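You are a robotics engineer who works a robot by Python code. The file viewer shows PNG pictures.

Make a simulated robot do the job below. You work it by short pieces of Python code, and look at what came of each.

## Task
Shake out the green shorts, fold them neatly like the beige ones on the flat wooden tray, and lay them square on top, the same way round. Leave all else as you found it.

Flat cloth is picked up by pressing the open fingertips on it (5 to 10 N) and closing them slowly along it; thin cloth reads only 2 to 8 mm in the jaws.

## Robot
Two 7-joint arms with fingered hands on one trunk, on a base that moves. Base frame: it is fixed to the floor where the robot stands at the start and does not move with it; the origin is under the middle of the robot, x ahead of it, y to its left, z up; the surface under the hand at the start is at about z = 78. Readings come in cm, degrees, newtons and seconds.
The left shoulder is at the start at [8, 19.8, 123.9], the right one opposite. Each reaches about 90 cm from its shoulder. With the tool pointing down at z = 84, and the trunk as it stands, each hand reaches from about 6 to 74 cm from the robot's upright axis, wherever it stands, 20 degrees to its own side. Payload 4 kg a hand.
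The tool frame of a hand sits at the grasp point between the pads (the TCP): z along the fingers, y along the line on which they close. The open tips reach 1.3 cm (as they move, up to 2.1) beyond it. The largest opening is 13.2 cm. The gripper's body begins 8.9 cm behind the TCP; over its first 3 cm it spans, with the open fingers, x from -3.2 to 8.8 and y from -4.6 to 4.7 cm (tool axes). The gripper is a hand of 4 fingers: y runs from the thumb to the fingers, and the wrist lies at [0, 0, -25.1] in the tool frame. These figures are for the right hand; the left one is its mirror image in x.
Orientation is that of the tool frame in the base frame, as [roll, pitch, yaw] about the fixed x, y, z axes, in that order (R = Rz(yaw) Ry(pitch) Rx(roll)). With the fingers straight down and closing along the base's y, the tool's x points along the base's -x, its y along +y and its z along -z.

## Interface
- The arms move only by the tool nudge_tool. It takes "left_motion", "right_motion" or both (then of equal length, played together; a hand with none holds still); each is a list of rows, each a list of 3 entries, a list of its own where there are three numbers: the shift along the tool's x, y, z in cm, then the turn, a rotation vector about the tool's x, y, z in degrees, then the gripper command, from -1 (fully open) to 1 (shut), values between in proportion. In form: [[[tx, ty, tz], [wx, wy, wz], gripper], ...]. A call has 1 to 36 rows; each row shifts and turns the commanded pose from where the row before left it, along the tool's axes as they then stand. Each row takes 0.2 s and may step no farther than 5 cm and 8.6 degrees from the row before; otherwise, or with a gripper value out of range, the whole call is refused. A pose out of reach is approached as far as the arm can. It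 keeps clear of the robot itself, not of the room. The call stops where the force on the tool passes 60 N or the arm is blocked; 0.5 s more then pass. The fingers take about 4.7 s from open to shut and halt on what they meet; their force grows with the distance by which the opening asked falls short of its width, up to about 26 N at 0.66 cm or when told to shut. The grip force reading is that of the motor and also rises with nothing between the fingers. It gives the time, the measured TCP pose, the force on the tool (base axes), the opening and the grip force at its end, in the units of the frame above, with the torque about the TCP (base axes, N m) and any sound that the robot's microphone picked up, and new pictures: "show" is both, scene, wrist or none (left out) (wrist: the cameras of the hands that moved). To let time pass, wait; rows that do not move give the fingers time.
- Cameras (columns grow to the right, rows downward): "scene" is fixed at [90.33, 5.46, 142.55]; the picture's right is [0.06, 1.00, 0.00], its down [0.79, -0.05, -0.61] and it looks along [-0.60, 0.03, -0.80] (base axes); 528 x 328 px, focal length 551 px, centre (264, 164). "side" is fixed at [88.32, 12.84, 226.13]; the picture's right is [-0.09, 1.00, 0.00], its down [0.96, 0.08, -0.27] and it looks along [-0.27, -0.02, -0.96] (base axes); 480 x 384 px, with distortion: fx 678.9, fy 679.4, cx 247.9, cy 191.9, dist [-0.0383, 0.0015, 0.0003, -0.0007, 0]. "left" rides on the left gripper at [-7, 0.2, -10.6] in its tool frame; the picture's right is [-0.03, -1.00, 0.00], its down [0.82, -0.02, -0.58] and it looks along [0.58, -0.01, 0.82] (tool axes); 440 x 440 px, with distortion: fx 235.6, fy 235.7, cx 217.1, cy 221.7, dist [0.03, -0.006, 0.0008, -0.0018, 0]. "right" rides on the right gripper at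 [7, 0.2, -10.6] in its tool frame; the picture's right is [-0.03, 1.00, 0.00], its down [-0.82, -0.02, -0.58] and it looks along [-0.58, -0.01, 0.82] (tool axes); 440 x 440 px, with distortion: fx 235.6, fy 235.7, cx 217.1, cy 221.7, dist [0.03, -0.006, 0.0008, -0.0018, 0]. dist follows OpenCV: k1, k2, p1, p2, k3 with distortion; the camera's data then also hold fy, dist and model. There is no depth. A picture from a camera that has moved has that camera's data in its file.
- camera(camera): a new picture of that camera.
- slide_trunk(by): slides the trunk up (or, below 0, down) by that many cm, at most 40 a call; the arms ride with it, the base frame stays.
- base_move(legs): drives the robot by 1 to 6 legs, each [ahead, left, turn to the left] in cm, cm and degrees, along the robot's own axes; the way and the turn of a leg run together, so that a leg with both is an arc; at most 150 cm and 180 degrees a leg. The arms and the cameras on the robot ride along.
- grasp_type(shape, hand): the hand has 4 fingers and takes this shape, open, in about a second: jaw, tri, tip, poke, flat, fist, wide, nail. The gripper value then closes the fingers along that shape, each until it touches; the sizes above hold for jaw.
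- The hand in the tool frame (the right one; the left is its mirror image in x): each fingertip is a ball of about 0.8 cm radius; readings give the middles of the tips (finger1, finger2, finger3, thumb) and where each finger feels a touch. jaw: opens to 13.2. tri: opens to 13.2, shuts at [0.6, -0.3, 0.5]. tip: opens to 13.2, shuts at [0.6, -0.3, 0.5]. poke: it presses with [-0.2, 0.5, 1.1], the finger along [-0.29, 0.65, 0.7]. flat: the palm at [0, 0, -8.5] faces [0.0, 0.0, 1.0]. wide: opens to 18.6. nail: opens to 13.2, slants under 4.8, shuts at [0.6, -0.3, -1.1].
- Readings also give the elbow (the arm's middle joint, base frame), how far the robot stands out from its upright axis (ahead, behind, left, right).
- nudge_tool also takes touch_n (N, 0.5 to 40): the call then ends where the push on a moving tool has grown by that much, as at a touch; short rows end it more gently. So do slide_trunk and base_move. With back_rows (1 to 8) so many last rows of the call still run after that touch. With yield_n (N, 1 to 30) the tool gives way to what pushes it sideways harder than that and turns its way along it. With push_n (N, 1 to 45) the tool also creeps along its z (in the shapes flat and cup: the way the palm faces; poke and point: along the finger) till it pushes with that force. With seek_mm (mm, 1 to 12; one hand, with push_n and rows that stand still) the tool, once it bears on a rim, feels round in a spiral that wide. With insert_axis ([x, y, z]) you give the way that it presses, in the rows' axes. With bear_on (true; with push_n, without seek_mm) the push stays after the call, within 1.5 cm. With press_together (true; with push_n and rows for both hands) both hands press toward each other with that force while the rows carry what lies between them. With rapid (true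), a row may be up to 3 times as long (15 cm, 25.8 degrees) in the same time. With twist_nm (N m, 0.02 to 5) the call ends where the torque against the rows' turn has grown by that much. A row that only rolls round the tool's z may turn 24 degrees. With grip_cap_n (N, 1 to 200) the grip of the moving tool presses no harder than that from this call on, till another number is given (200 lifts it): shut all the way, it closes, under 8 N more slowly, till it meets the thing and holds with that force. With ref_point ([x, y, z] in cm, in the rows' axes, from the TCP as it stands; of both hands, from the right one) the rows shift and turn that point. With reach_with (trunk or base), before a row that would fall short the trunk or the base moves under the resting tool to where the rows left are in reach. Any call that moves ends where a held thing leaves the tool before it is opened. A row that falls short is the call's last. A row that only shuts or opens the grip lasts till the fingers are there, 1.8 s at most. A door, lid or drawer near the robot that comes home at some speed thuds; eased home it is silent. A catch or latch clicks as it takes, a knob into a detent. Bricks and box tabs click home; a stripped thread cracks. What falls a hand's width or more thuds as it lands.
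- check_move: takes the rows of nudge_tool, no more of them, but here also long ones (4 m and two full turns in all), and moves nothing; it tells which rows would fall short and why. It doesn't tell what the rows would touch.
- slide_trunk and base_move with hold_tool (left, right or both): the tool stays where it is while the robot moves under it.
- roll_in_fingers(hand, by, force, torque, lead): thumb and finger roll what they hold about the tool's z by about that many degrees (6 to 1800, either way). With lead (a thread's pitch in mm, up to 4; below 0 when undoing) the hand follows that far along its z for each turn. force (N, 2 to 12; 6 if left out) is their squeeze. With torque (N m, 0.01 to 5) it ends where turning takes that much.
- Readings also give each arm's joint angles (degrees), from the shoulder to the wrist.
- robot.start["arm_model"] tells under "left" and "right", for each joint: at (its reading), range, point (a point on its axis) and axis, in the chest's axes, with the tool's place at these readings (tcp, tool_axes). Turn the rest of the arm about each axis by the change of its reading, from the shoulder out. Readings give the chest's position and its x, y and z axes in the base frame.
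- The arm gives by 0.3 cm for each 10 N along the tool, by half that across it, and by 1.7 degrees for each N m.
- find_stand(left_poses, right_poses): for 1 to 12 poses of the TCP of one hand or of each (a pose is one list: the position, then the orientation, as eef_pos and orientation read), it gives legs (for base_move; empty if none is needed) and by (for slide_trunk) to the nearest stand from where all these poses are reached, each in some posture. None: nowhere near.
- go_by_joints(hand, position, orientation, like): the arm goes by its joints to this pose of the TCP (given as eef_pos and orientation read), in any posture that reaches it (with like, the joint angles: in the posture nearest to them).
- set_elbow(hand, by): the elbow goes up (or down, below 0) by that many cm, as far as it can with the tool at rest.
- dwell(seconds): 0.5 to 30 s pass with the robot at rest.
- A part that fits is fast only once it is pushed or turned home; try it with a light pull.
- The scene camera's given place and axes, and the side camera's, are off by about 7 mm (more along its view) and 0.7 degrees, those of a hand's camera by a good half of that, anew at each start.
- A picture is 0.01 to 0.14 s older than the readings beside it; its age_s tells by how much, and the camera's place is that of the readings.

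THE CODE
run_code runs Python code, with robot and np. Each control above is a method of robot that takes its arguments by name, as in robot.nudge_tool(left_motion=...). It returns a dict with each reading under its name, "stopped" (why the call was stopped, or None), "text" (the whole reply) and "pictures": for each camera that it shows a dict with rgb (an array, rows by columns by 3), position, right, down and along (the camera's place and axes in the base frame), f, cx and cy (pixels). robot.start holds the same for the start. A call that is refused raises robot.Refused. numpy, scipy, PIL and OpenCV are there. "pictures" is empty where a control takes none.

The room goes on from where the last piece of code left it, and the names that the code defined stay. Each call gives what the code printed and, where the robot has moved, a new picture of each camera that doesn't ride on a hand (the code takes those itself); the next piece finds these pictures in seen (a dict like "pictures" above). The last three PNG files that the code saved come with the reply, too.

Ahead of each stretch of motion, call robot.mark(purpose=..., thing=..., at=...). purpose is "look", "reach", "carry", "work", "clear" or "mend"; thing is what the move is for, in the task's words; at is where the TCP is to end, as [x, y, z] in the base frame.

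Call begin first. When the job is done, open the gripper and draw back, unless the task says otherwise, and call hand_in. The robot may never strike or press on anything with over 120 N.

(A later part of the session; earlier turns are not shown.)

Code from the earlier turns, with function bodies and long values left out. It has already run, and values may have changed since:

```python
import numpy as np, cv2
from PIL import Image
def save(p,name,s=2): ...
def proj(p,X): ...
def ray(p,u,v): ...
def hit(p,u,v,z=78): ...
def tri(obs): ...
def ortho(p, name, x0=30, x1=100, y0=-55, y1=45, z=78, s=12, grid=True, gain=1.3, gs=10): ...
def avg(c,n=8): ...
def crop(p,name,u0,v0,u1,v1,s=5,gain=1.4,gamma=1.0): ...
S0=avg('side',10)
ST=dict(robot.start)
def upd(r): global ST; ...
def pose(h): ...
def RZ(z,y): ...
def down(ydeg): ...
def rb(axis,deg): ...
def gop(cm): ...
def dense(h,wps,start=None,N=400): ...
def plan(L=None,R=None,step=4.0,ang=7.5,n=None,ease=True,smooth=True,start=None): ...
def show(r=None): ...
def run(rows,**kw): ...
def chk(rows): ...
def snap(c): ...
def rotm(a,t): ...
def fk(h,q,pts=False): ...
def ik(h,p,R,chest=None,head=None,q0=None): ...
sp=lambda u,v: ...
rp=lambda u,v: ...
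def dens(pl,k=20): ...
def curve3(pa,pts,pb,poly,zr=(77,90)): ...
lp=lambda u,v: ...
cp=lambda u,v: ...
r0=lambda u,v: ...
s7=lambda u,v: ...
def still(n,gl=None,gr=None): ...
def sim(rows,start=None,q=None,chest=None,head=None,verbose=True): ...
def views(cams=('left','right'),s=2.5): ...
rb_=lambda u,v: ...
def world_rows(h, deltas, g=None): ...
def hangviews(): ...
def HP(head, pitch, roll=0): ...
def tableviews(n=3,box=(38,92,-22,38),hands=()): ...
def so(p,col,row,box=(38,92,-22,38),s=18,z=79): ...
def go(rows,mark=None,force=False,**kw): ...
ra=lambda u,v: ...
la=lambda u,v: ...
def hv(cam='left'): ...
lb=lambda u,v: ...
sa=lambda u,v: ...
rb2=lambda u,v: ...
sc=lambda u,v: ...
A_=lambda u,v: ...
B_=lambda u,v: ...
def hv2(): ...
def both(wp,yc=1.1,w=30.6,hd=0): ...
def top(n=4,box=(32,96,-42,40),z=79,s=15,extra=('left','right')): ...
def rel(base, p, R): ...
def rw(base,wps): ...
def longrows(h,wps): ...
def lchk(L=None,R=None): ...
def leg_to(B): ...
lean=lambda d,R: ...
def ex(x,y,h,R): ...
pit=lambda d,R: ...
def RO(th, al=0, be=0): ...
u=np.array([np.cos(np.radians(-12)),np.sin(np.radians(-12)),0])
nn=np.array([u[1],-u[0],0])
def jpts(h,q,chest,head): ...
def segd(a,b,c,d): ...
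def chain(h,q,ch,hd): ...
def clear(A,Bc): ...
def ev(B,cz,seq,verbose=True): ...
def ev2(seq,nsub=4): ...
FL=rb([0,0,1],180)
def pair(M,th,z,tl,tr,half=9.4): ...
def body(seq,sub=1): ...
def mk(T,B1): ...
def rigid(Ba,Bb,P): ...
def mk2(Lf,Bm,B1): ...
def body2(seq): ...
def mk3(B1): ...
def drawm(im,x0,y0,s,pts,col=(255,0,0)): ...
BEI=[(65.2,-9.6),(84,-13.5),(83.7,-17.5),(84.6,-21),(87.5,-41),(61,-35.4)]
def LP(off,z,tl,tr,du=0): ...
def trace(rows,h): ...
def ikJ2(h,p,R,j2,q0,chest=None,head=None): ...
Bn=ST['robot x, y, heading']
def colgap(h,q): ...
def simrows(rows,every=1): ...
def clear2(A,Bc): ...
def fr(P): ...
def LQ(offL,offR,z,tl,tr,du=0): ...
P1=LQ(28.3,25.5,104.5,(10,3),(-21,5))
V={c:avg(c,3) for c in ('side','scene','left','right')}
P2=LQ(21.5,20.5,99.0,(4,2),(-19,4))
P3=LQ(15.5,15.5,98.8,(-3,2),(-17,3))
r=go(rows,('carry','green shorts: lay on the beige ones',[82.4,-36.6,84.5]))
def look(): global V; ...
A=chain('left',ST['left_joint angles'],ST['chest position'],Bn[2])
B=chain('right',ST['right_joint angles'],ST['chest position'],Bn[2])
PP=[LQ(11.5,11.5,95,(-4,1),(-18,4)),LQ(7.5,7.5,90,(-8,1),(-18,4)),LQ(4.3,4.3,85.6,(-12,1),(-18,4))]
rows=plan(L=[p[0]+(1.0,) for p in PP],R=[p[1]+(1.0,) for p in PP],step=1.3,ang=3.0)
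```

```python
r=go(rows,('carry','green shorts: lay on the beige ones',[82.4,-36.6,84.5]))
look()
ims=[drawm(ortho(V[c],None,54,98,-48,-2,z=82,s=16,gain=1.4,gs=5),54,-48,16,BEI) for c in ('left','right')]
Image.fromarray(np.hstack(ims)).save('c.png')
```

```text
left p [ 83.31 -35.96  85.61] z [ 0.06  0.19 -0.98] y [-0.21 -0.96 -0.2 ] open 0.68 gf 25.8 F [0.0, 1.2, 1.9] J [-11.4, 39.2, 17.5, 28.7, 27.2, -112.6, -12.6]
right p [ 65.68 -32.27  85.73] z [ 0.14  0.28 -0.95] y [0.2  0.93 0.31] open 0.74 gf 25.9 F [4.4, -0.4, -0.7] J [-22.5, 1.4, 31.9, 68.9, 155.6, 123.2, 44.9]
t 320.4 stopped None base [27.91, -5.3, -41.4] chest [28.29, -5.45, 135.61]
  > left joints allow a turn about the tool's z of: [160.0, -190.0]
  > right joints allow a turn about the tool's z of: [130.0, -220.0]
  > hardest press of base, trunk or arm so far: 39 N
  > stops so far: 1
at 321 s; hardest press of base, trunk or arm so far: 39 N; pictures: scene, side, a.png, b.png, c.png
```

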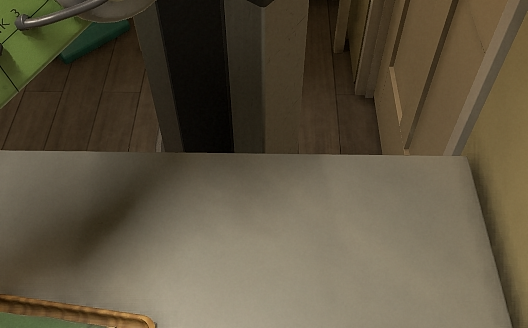

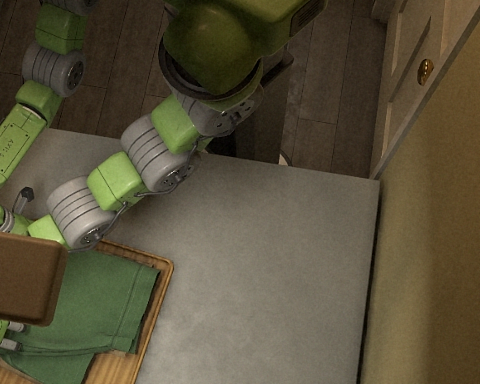

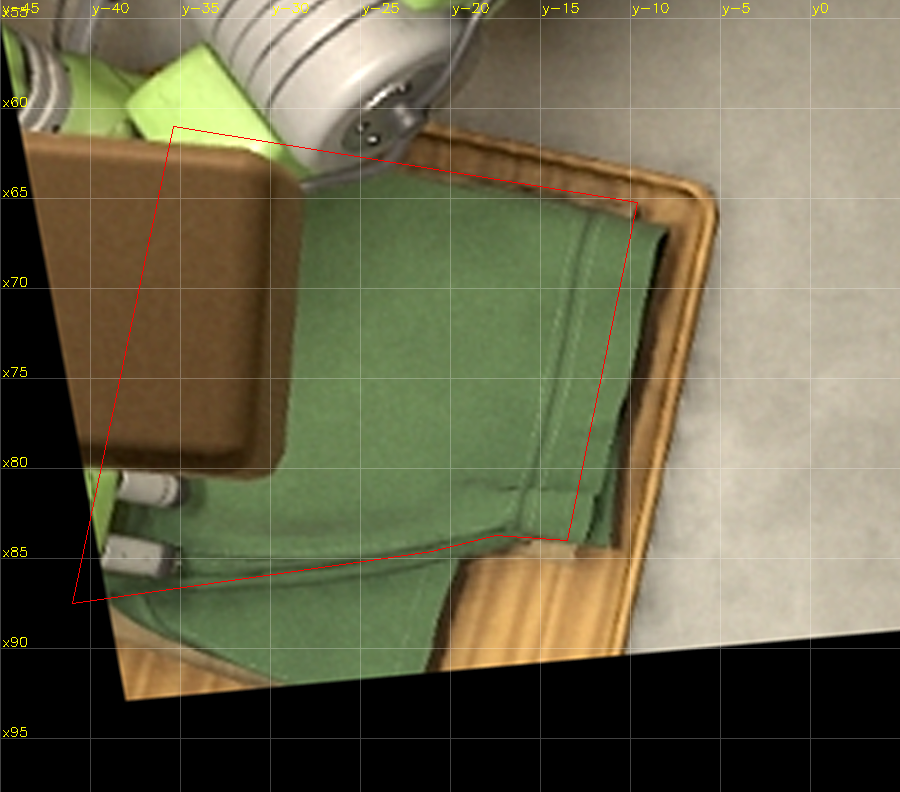

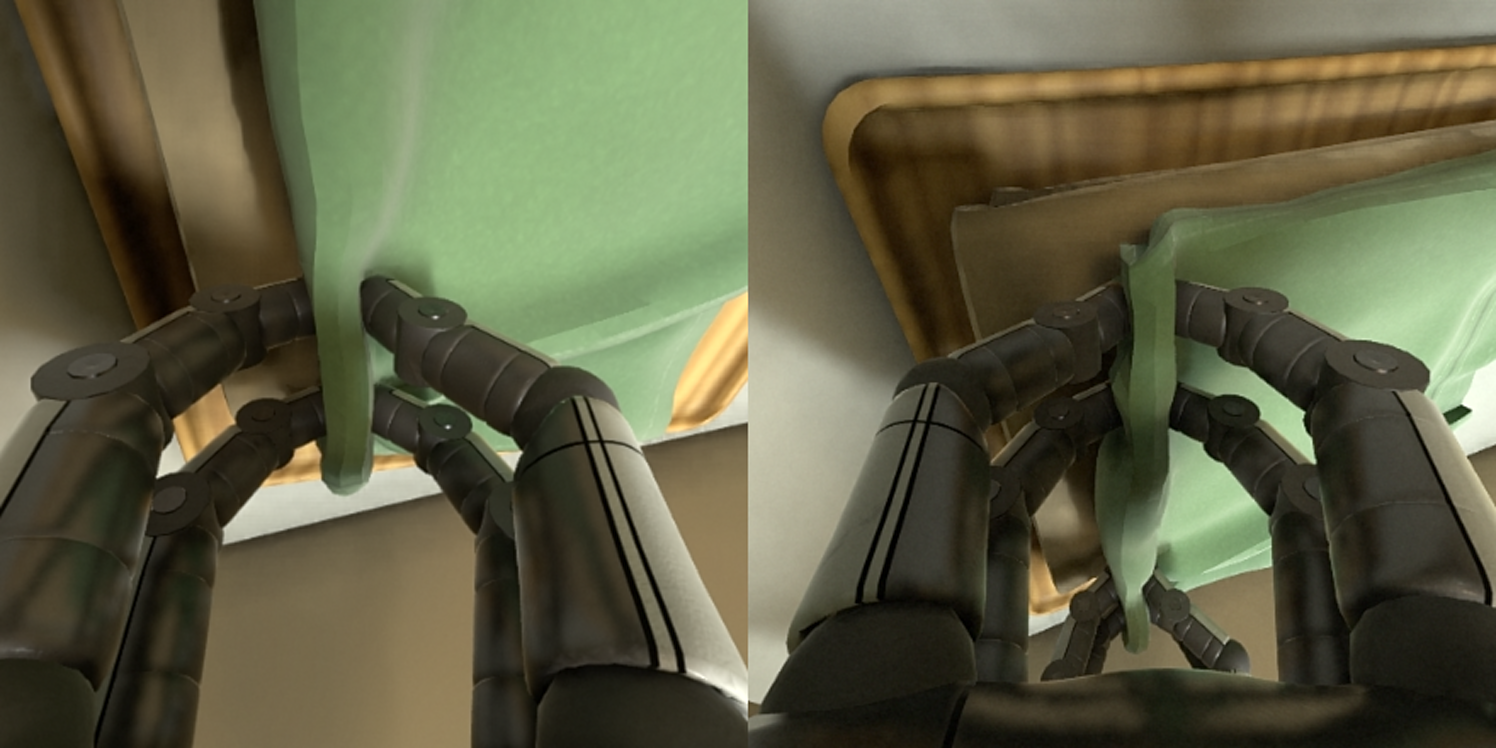

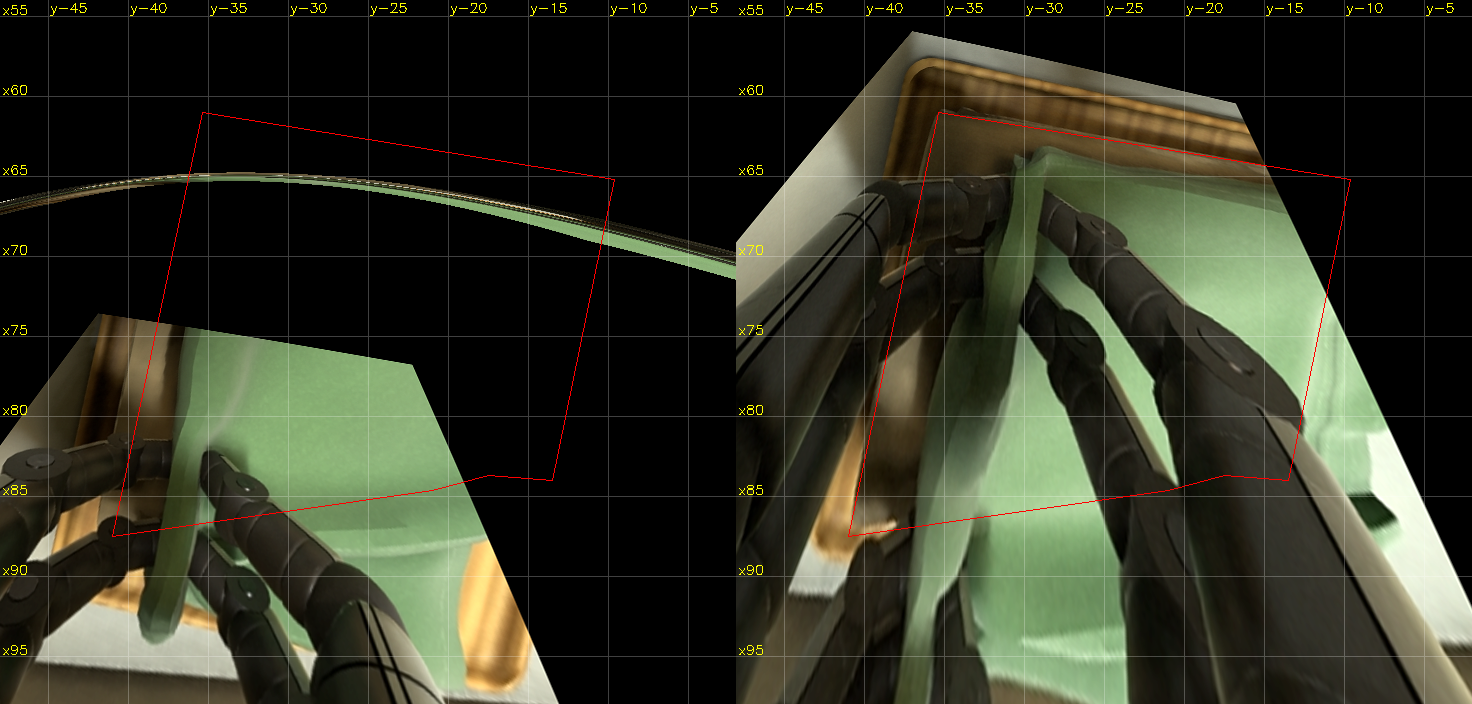

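```python
Pe=LQ(2.7,2.8,84.6,(-12,1),(-18,3),du=-0.3)
rows=plan(L=[Pe[0]+(1.0,)],R=[Pe[1]+(1.0,)],step=0.7,ang=3.0)
simrows(rows,2)
r=go(rows,('carry','green shorts: set square on the beige ones',Pe[0][0]))
look()
```

```text
1 e0.0 col18.9,9.1 clr4.1 cam57 span18.0 wL[82.0, -41.0, 110.0] qL[-11, 40, 16, 28, 27, -112, -13] qR[-22, 2, 31, 68, 156, 123, 45]
 3 e0.0 col19.4,9.2 clr4.1 cam58 span18.0 wL[81.0, -42.0, 110.0] qL[-12, 43, 13, 26, 25, -109, -13] qR[-22, 2, 31, 67, 156, 123, 44]
 5 e0.0 col19.9,9.3 clr4.2 cam59 span18.0 wL[81.0, -42.0, 109.0] qL[-13, 46, 10, 25, 24, -107, -14] qR[-21, 3, 30, 66, 156, 123, 43]
left p [ 82.74 -37.31  84.7 ] z [ 0.06  0.2  -0.98] y [-0.21 -0.95 -0.21] open 0.69 gf 26.2 F [0.4, 2.2, 2.7] J [-12.8, 46.5, 10.1, 24.1, 24.2, -107.0, -13.7]
right p [ 65.14 -33.51  84.62] z [ 0.11  0.29 -0.95] y [0.2  0.93 0.3 ] open 0.74 gf 26.0 F [4.9, 0.5, 1.7] J [-20.8, 2.8, 30.8, 66.5, 155.5, 123.0, 42.9]
t 322.8 stopped None base [27.91, -5.3, -41.4] chest [28.25, -5.38, 135.62]
  > left joints allow a turn about the tool's z of: [160.0, -190.0]
  > right joints allow a turn about the tool's z of: [130.0, -210.0]
  > hardest press of base, trunk or arm so far: 39 N
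  > stops so far: 1
at 323 s; hardest press of base, trunk or arm so far: 39 N; pictures: scene, side, a.png, b.png
```

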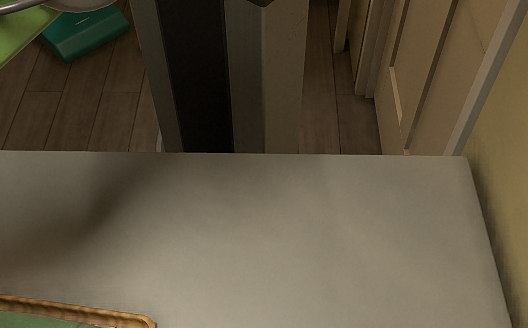

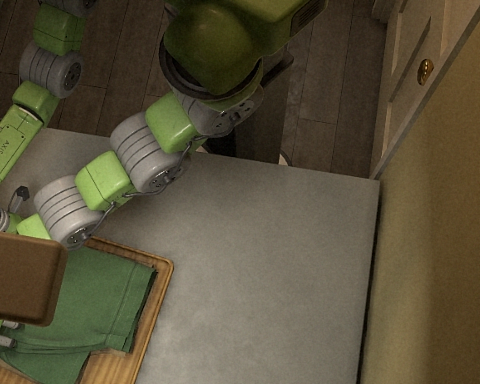

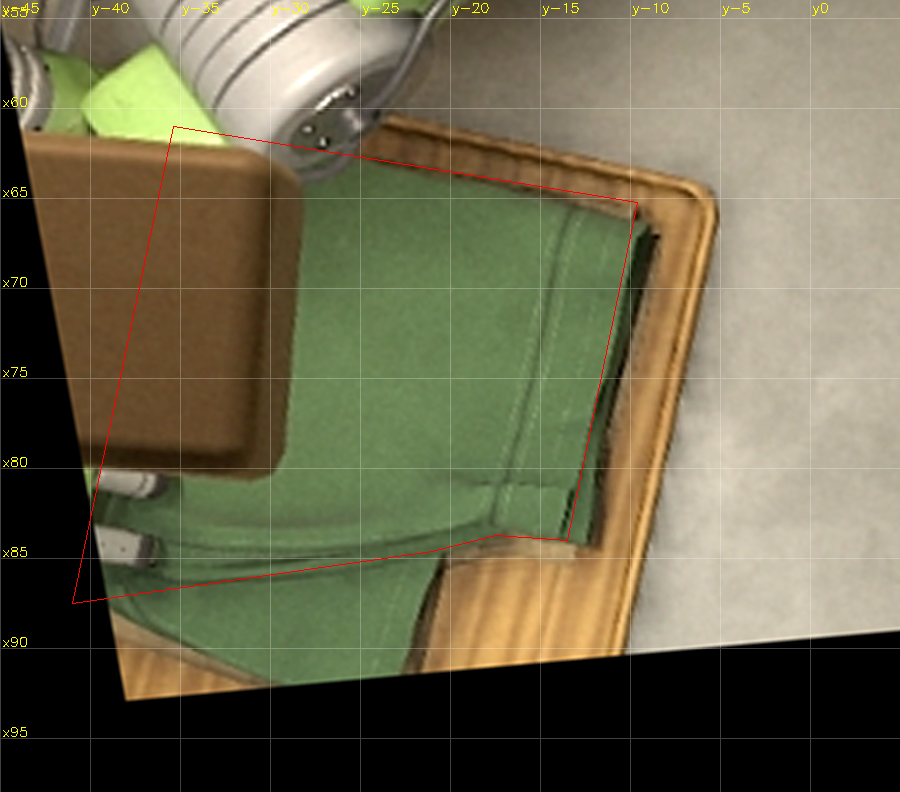

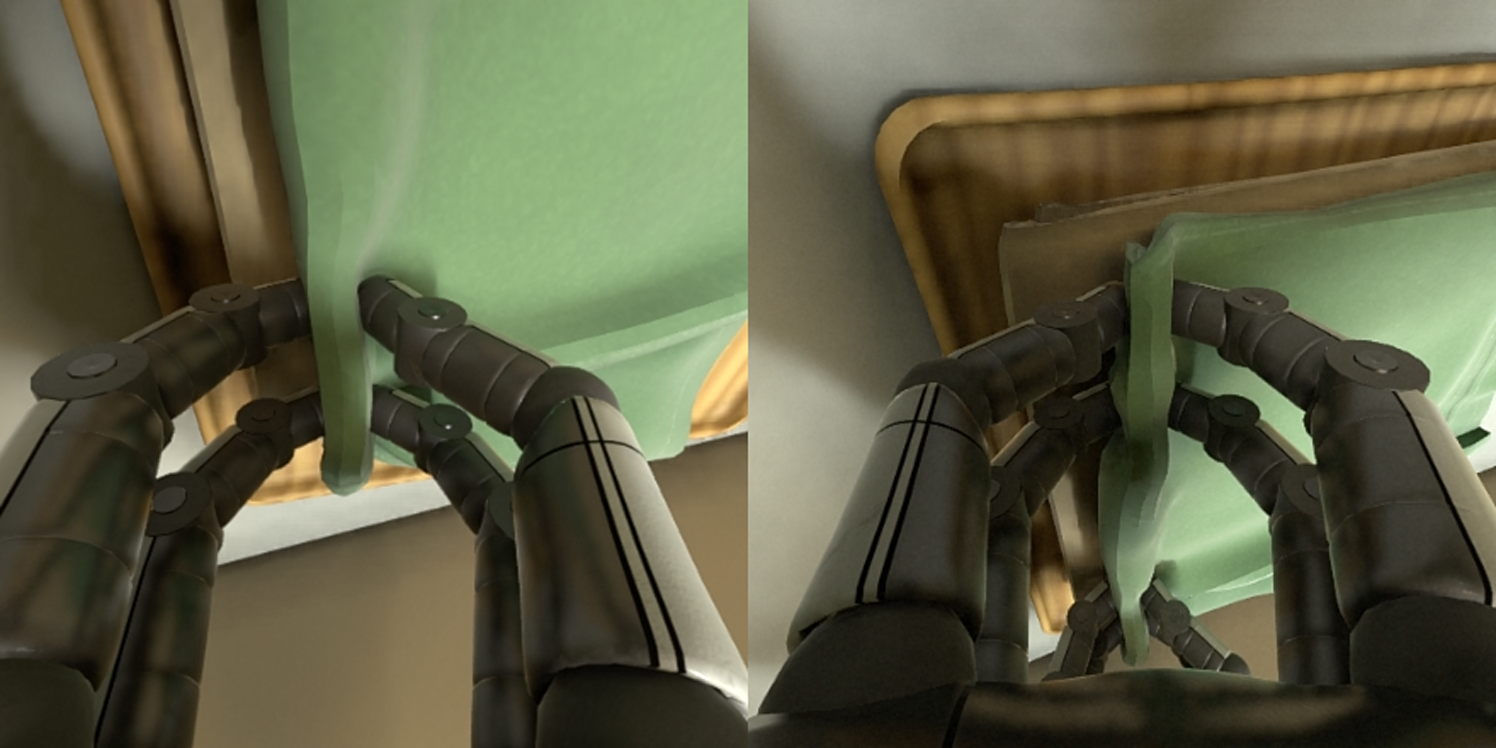

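```python
g=gop(6.0)
robot.mark(purpose='clear',thing='green shorts',at=[80.5,-38.5,93.0])
pL,RL=pose('left'); pR,RR=pose('right')
axu=u  # turn about the fold's axis so the wrists stay where they are
def relrows(h,dp,deg,n0,n):
    return world_rows(h,[([0,0,0],[0,0,0])]*n0+[(np.array(dp)/n,np.array(axu)*deg/n)]*n,g)
rows={'left_motion':relrows('left',1.6*nn+[0,0,0.3],-4,2,8),'right_motion':relrows('right',1.6*nn+[0,0,0.3],-4,2,8)}
simrows(rows,9)
st=sim(rows,verbose=False); print(st['left'][0][1].apply([0,0,1]).round(2),st['right'][0][1].apply([0,0,1]).round(2))
r=go(rows)
look()
```

```text
1 e0.0 col20.0,9.4 clr4.0 cam59 span18.0 wL[81.0, -42.0, 109.0] qL[-13, 47, 10, 24, 24, -107, -14] qR[-21, 3, 30, 66, 156, 123, 43]
10 e0.0 col19.7,9.3 clr3.9 cam59 span18.0 wL[81.0, -42.0, 110.0] qL[-12, 45, 11, 26, 27, -105, -15] qR[-21, 3, 32, 66, 151, 124, 42]
[ 0.05  0.14 -0.99] [ 0.1   0.22 -0.97]
left p [ 82.38 -38.86  84.9 ] z [ 0.05  0.14 -0.99] y [-0.21 -0.97 -0.15] open 6.02 gf 0.1 F [-0.2, -1.7, 1.0] J [-12.8, 44.3, 12.4, 26.1, 26.4, -105.8, -14.2]
right p [ 64.89 -35.13  84.87] z [ 0.1   0.22 -0.97] y [0.21 0.95 0.24] open 6.03 gf 0.0 F [3.2, -1.0, -1.4] J [-20.9, 2.6, 32.0, 66.5, 151.0, 124.0, 41.8]
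t 326.7 stopped None base [27.91, -5.3, -41.4] chest [28.27, -5.47, 135.61]
  > left joints allow a turn about the tool's z of: [150.0, -190.0]
  > right joints allow a turn about the tool's z of: [130.0, -220.0]
  > hardest press of base, trunk or arm so far: 39 N
  > stops so far: 1
at 327 s; hardest press of base, trunk or arm so far: 39 N; pictures: scene, side, a.png, b.png
```

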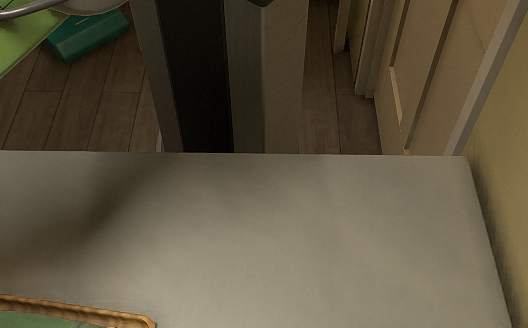

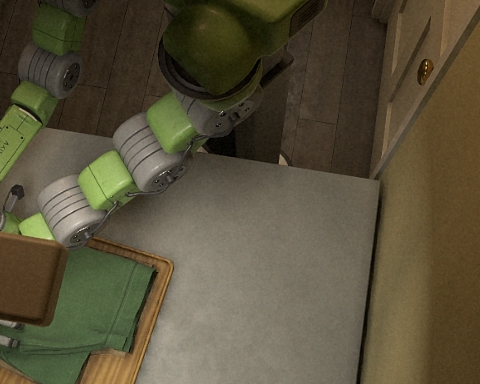

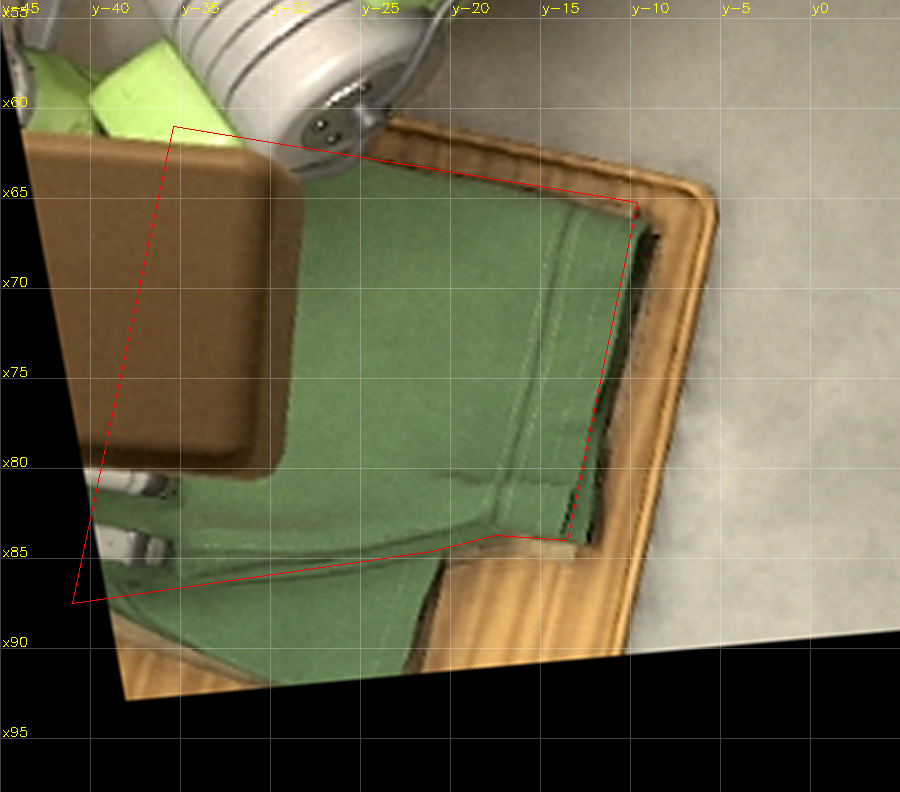

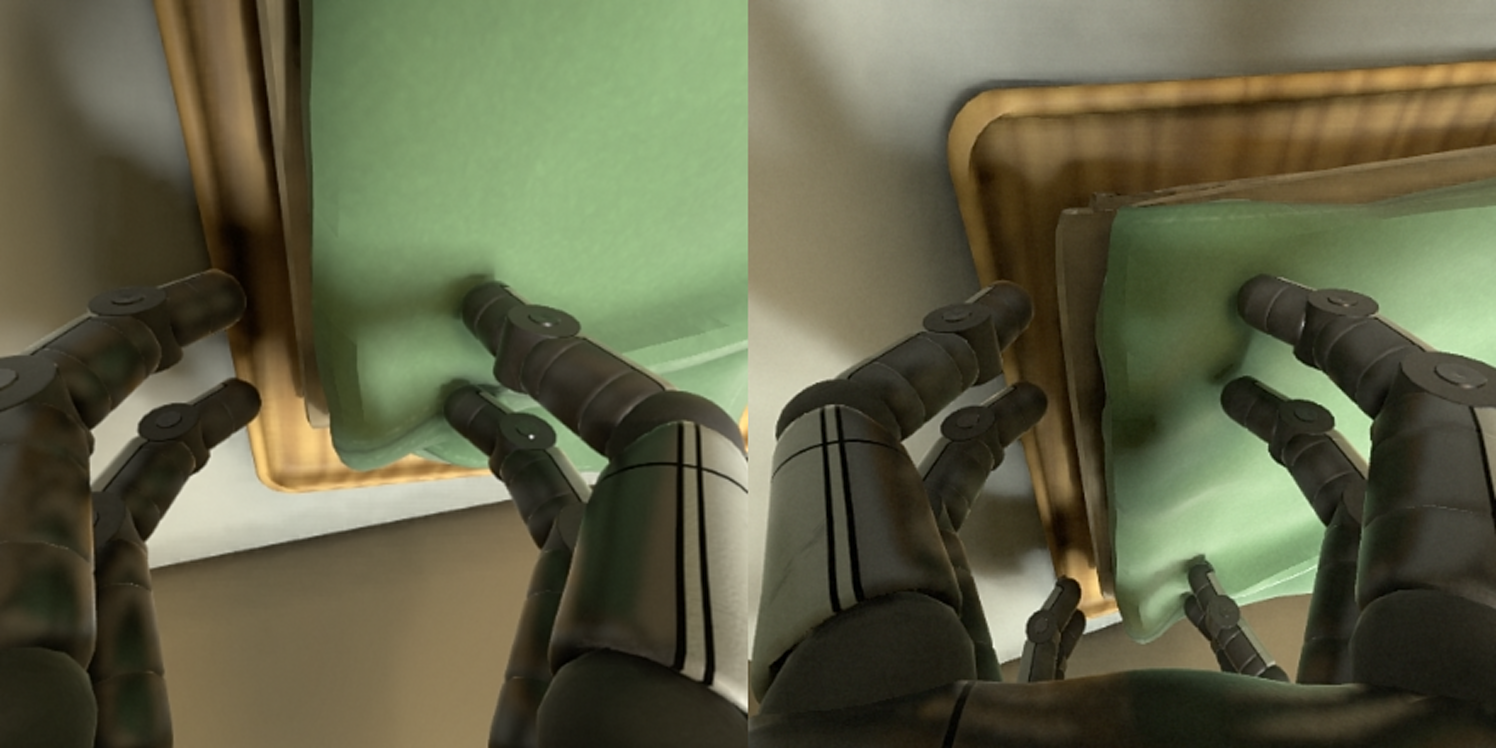

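```python
pL,RL=pose('left'); pR,RR=pose('right')
Lw=[(pL+[0,0,3.5],RL,g),(pL+[-3,1,9],RO(-12,-4,4)*FL,-1.0),(np.array([64,-29,101.]),RO(-12,0,6)*FL,-1.0)]
Rw=[(pR+[0,0,3.5],RR,g),(pR+[-4,-0.5,9],RO(-12,-8,5),-1.0),(np.array([45,-40,101.]),RO(-15,0,5),-1.0)]
rows=plan(L=Lw,R=Rw,step=2.5,ang=5)
simrows(rows,2)
r=go(rows,('clear','green shorts',Lw[-1][0]))
look()
ims=[drawm(ortho(V[c],None,54,98,-48,-2,z=83,s=16,gain=1.4,gs=5),54,-48,16,BEI) for c in ('left','right')]
Image.fromarray(np.hstack(ims)).save('c.png')
```

```text
1 e0.0 col19.2,9.2 clr3.7 cam58 span17.9 wL[81.0, -42.0, 111.0] qL[-13, 43, 15, 27, 28, -109, -13] qR[-21, 2, 33, 67, 150, 126, 41]
 3 e0.0 col17.4,8.6 clr3.4 cam55 span18.0 wL[81.0, -42.0, 115.0] qL[-13, 34, 27, 32, 34, -119, -8] qR[-22, -1, 41, 69, 143, 135, 36]
 5 e0.0 col13.9,7.4 clr4.3 cam52 span18.6 wL[77.0, -39.0, 119.0] qL[-14, 20, 42, 40, 41, -129, -2] qR[-22, -12, 52, 75, 132, 144, 29]
 7 e0.0 col11.3,7.0 clr5.6 cam51 span18.9 wL[75.0, -38.0, 121.0] qL[-15, 11, 53, 44, 46, -137, 5] qR[-21, -21, 63, 77, 125, 151, 23]
 9 e0.0 col8.6,6.5 clr7.3 cam49 span19.3 wL[71.0, -35.0, 123.0] qL[-17, -1, 65, 48, 52, -144, 12] qR[-19, -32, 74, 78, 119, 156, 16]
11 e0.0 col7.0,5.8 clr9.0 cam48 span20.1 wL[67.0, -32.0, 125.0] qL[-20, -14, 77, 53, 56, -149, 18] qR[-15, -43, 82, 82, 115, 158, 11]
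13 e0.0 col7.5,4.8 clr10.1 cam47 span21.5 wL[63.0, -29.0, 126.0] qL[-24, -29, 86, 60, 58, -152, 24] qR[-10, -53, 86, 88, 114, 158, 6]
14 e0.0 col7.7,4.5 clr10.5 cam48 span22.0 wL[61.0, -28.0, 126.0] qL[-25, -32, 88, 62, 58, -152, 25] qR[-9, -55, 86, 90, 114, 157, 5]
left p [ 63.98 -28.87 101.12] z [ 0.1  -0.02 -0.99] y [-0.21 -0.98  0.  ] open 13.2 gf 0.1 F [0.8, -1.9, 2.1] J [-25.0, -30.5, 83.7, 65.4, 60.0, -154.0, 27.0]
right p [ 45.03 -40.04 100.96] z [ 0.08 -0.02 -1.  ] y [0.26 0.97 0.  ] open 13.17 gf 0.0 F [1.9, -0.5, -1.0] J [-8.5, -53.4, 82.8, 91.6, 113.8, 157.0, 5.0]
t 330.1 stopped None base [27.91, -5.3, -41.4] chest [28.09, -5.38, 136.31]
  > left joints allow a turn about the tool's z of: [200.0, -150.0]
  > right joints allow a turn about the tool's z of: [170.0, -180.0]
  > hardest press of base, trunk or arm so far: 39 N
  > stops so far: 1
at 330 s; hardest press of base, trunk or arm so far: 39 N; pictures: scene, side, a.png, b.png, c.png
```

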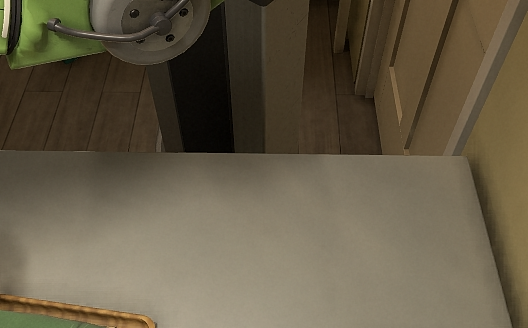

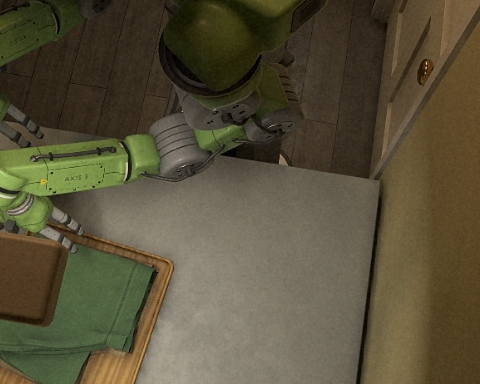

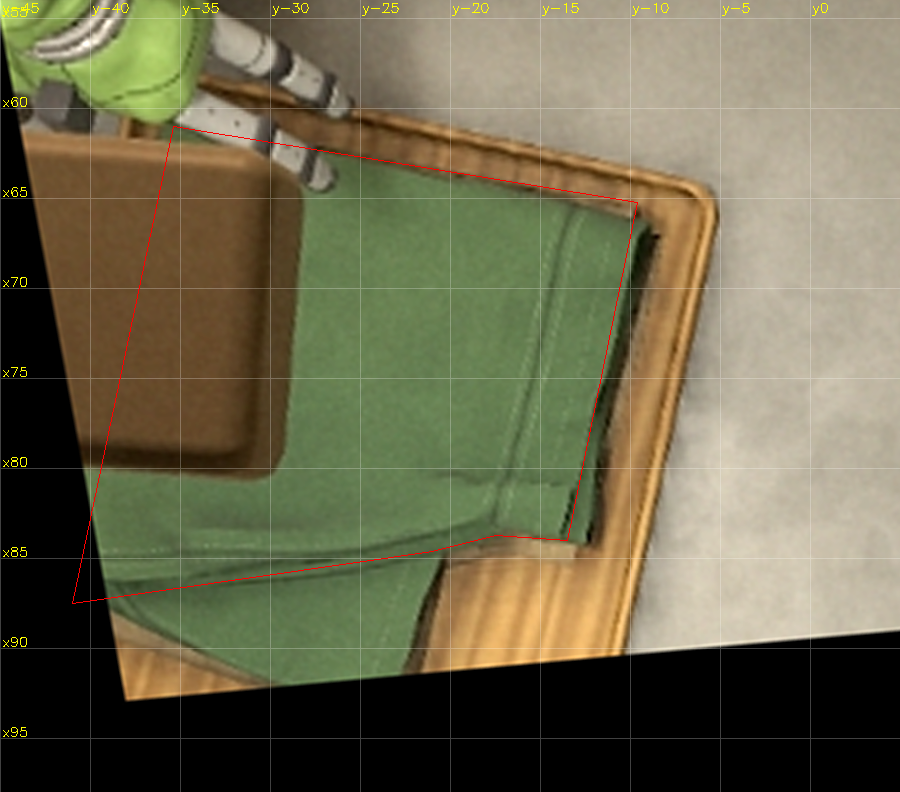

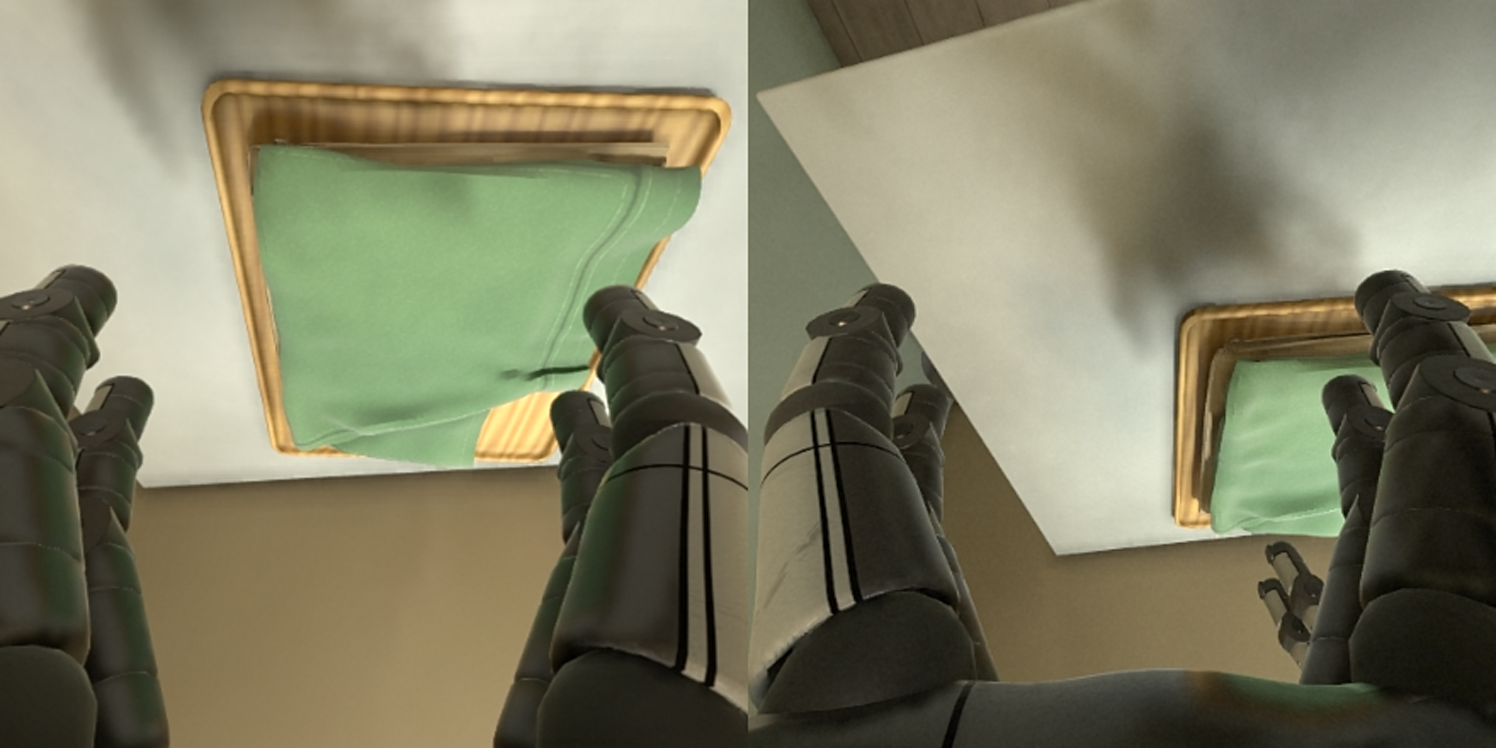

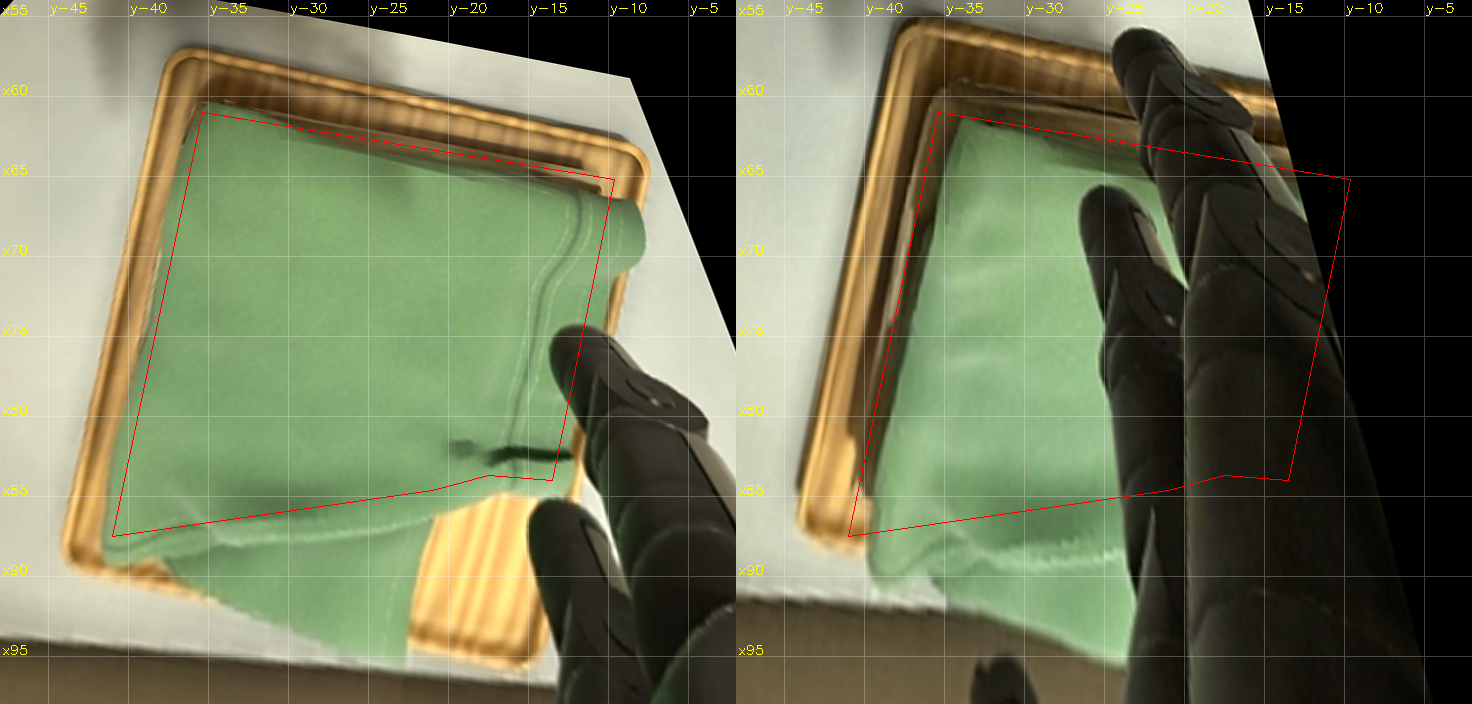

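```python
V={c:avg(c,8) for c in ('side','scene','left','right')}
crop(V['left'],'a.png',120,50,440,290,4.5,1.35,0.9)
a=np.asarray(V['scene']['rgb'])[270:328,0:200]; crop(V['scene'],'b.png',0,270,200,328,7,1.8,0.85)
i0=ortho(S0,None,54,94,-42,0,z=80,s=17,gain=1.5,gs=5); i1=ortho(V['side'],None,54,94,-42,0,z=80,s=17,gain=1.4,gs=5)
Image.fromarray(np.hstack([i0,i1])).save('c.png')
```

```text
at 330 s; hardest press of base, trunk or arm so far: 39 N; pictures: a.png, b.png, c.png
```

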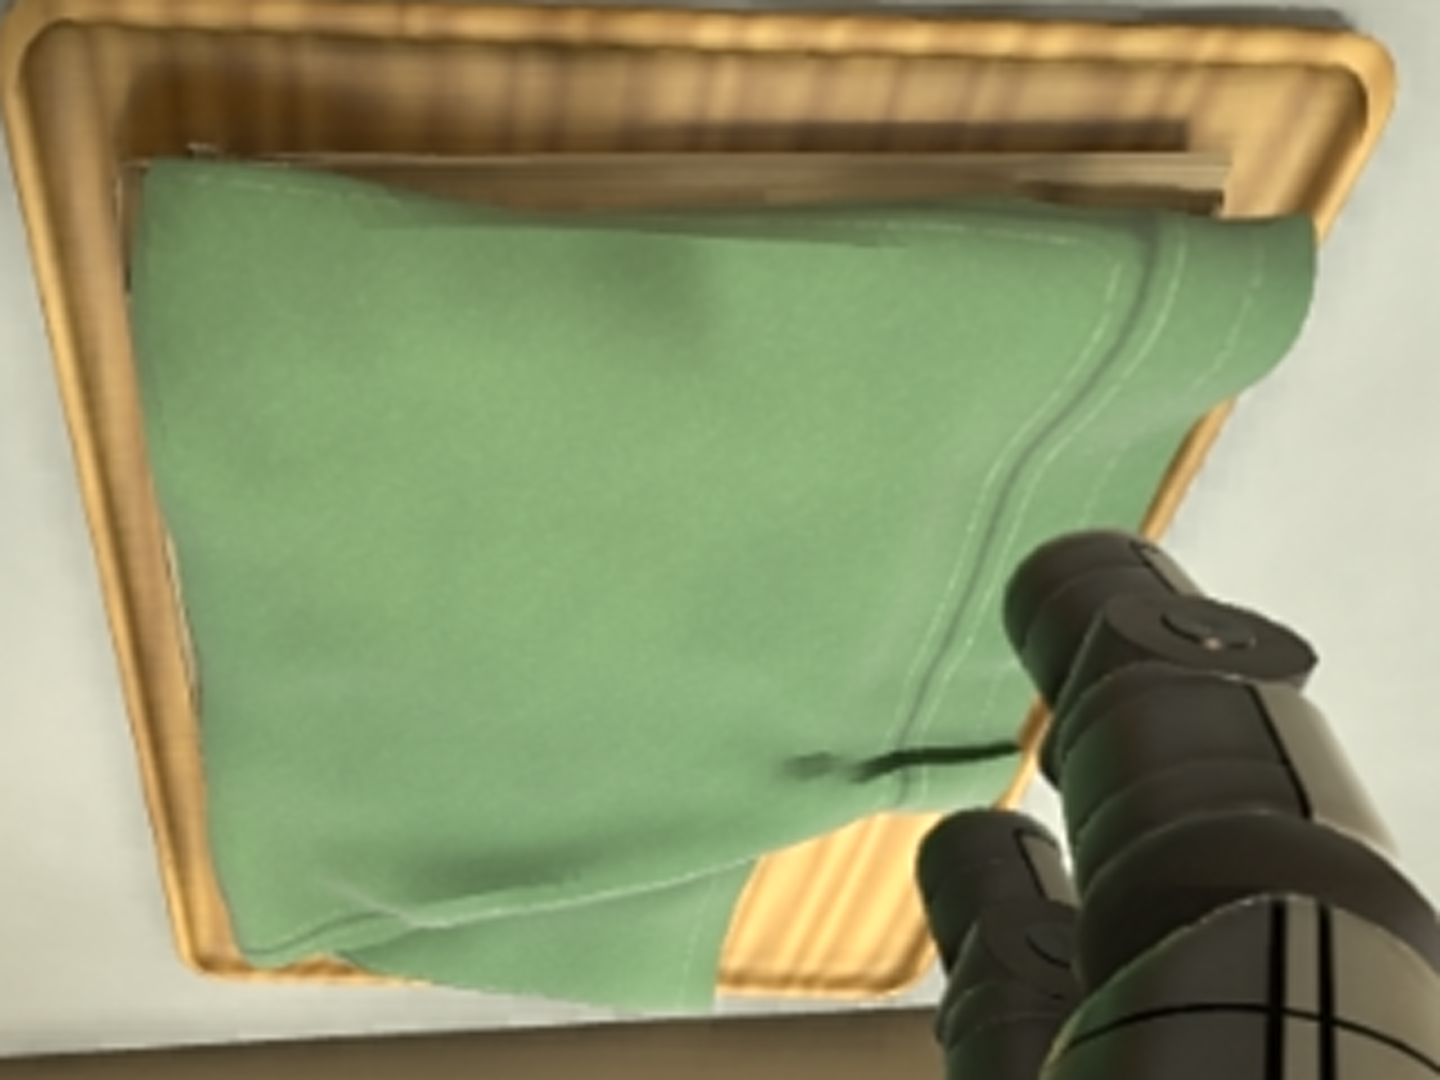

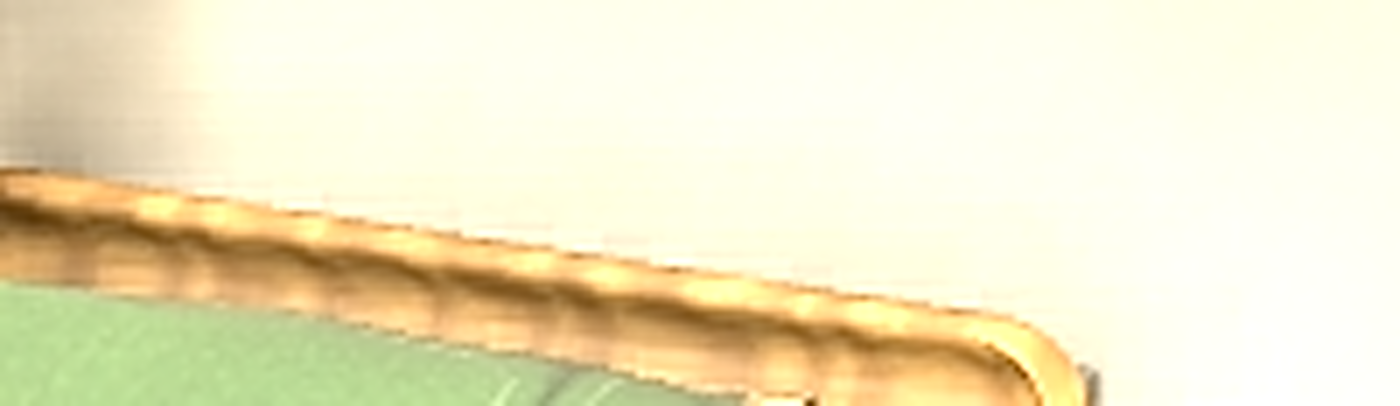

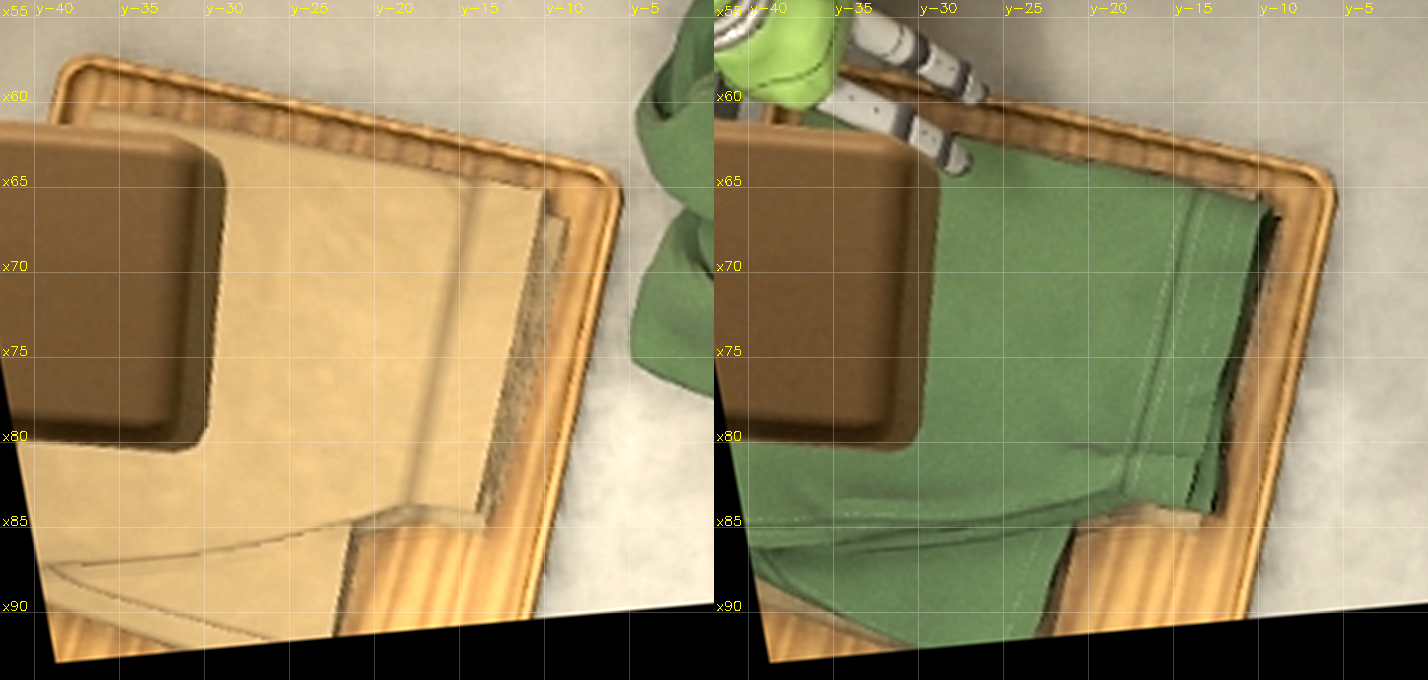

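Request:
hand_in()

```text
Handed in.
```

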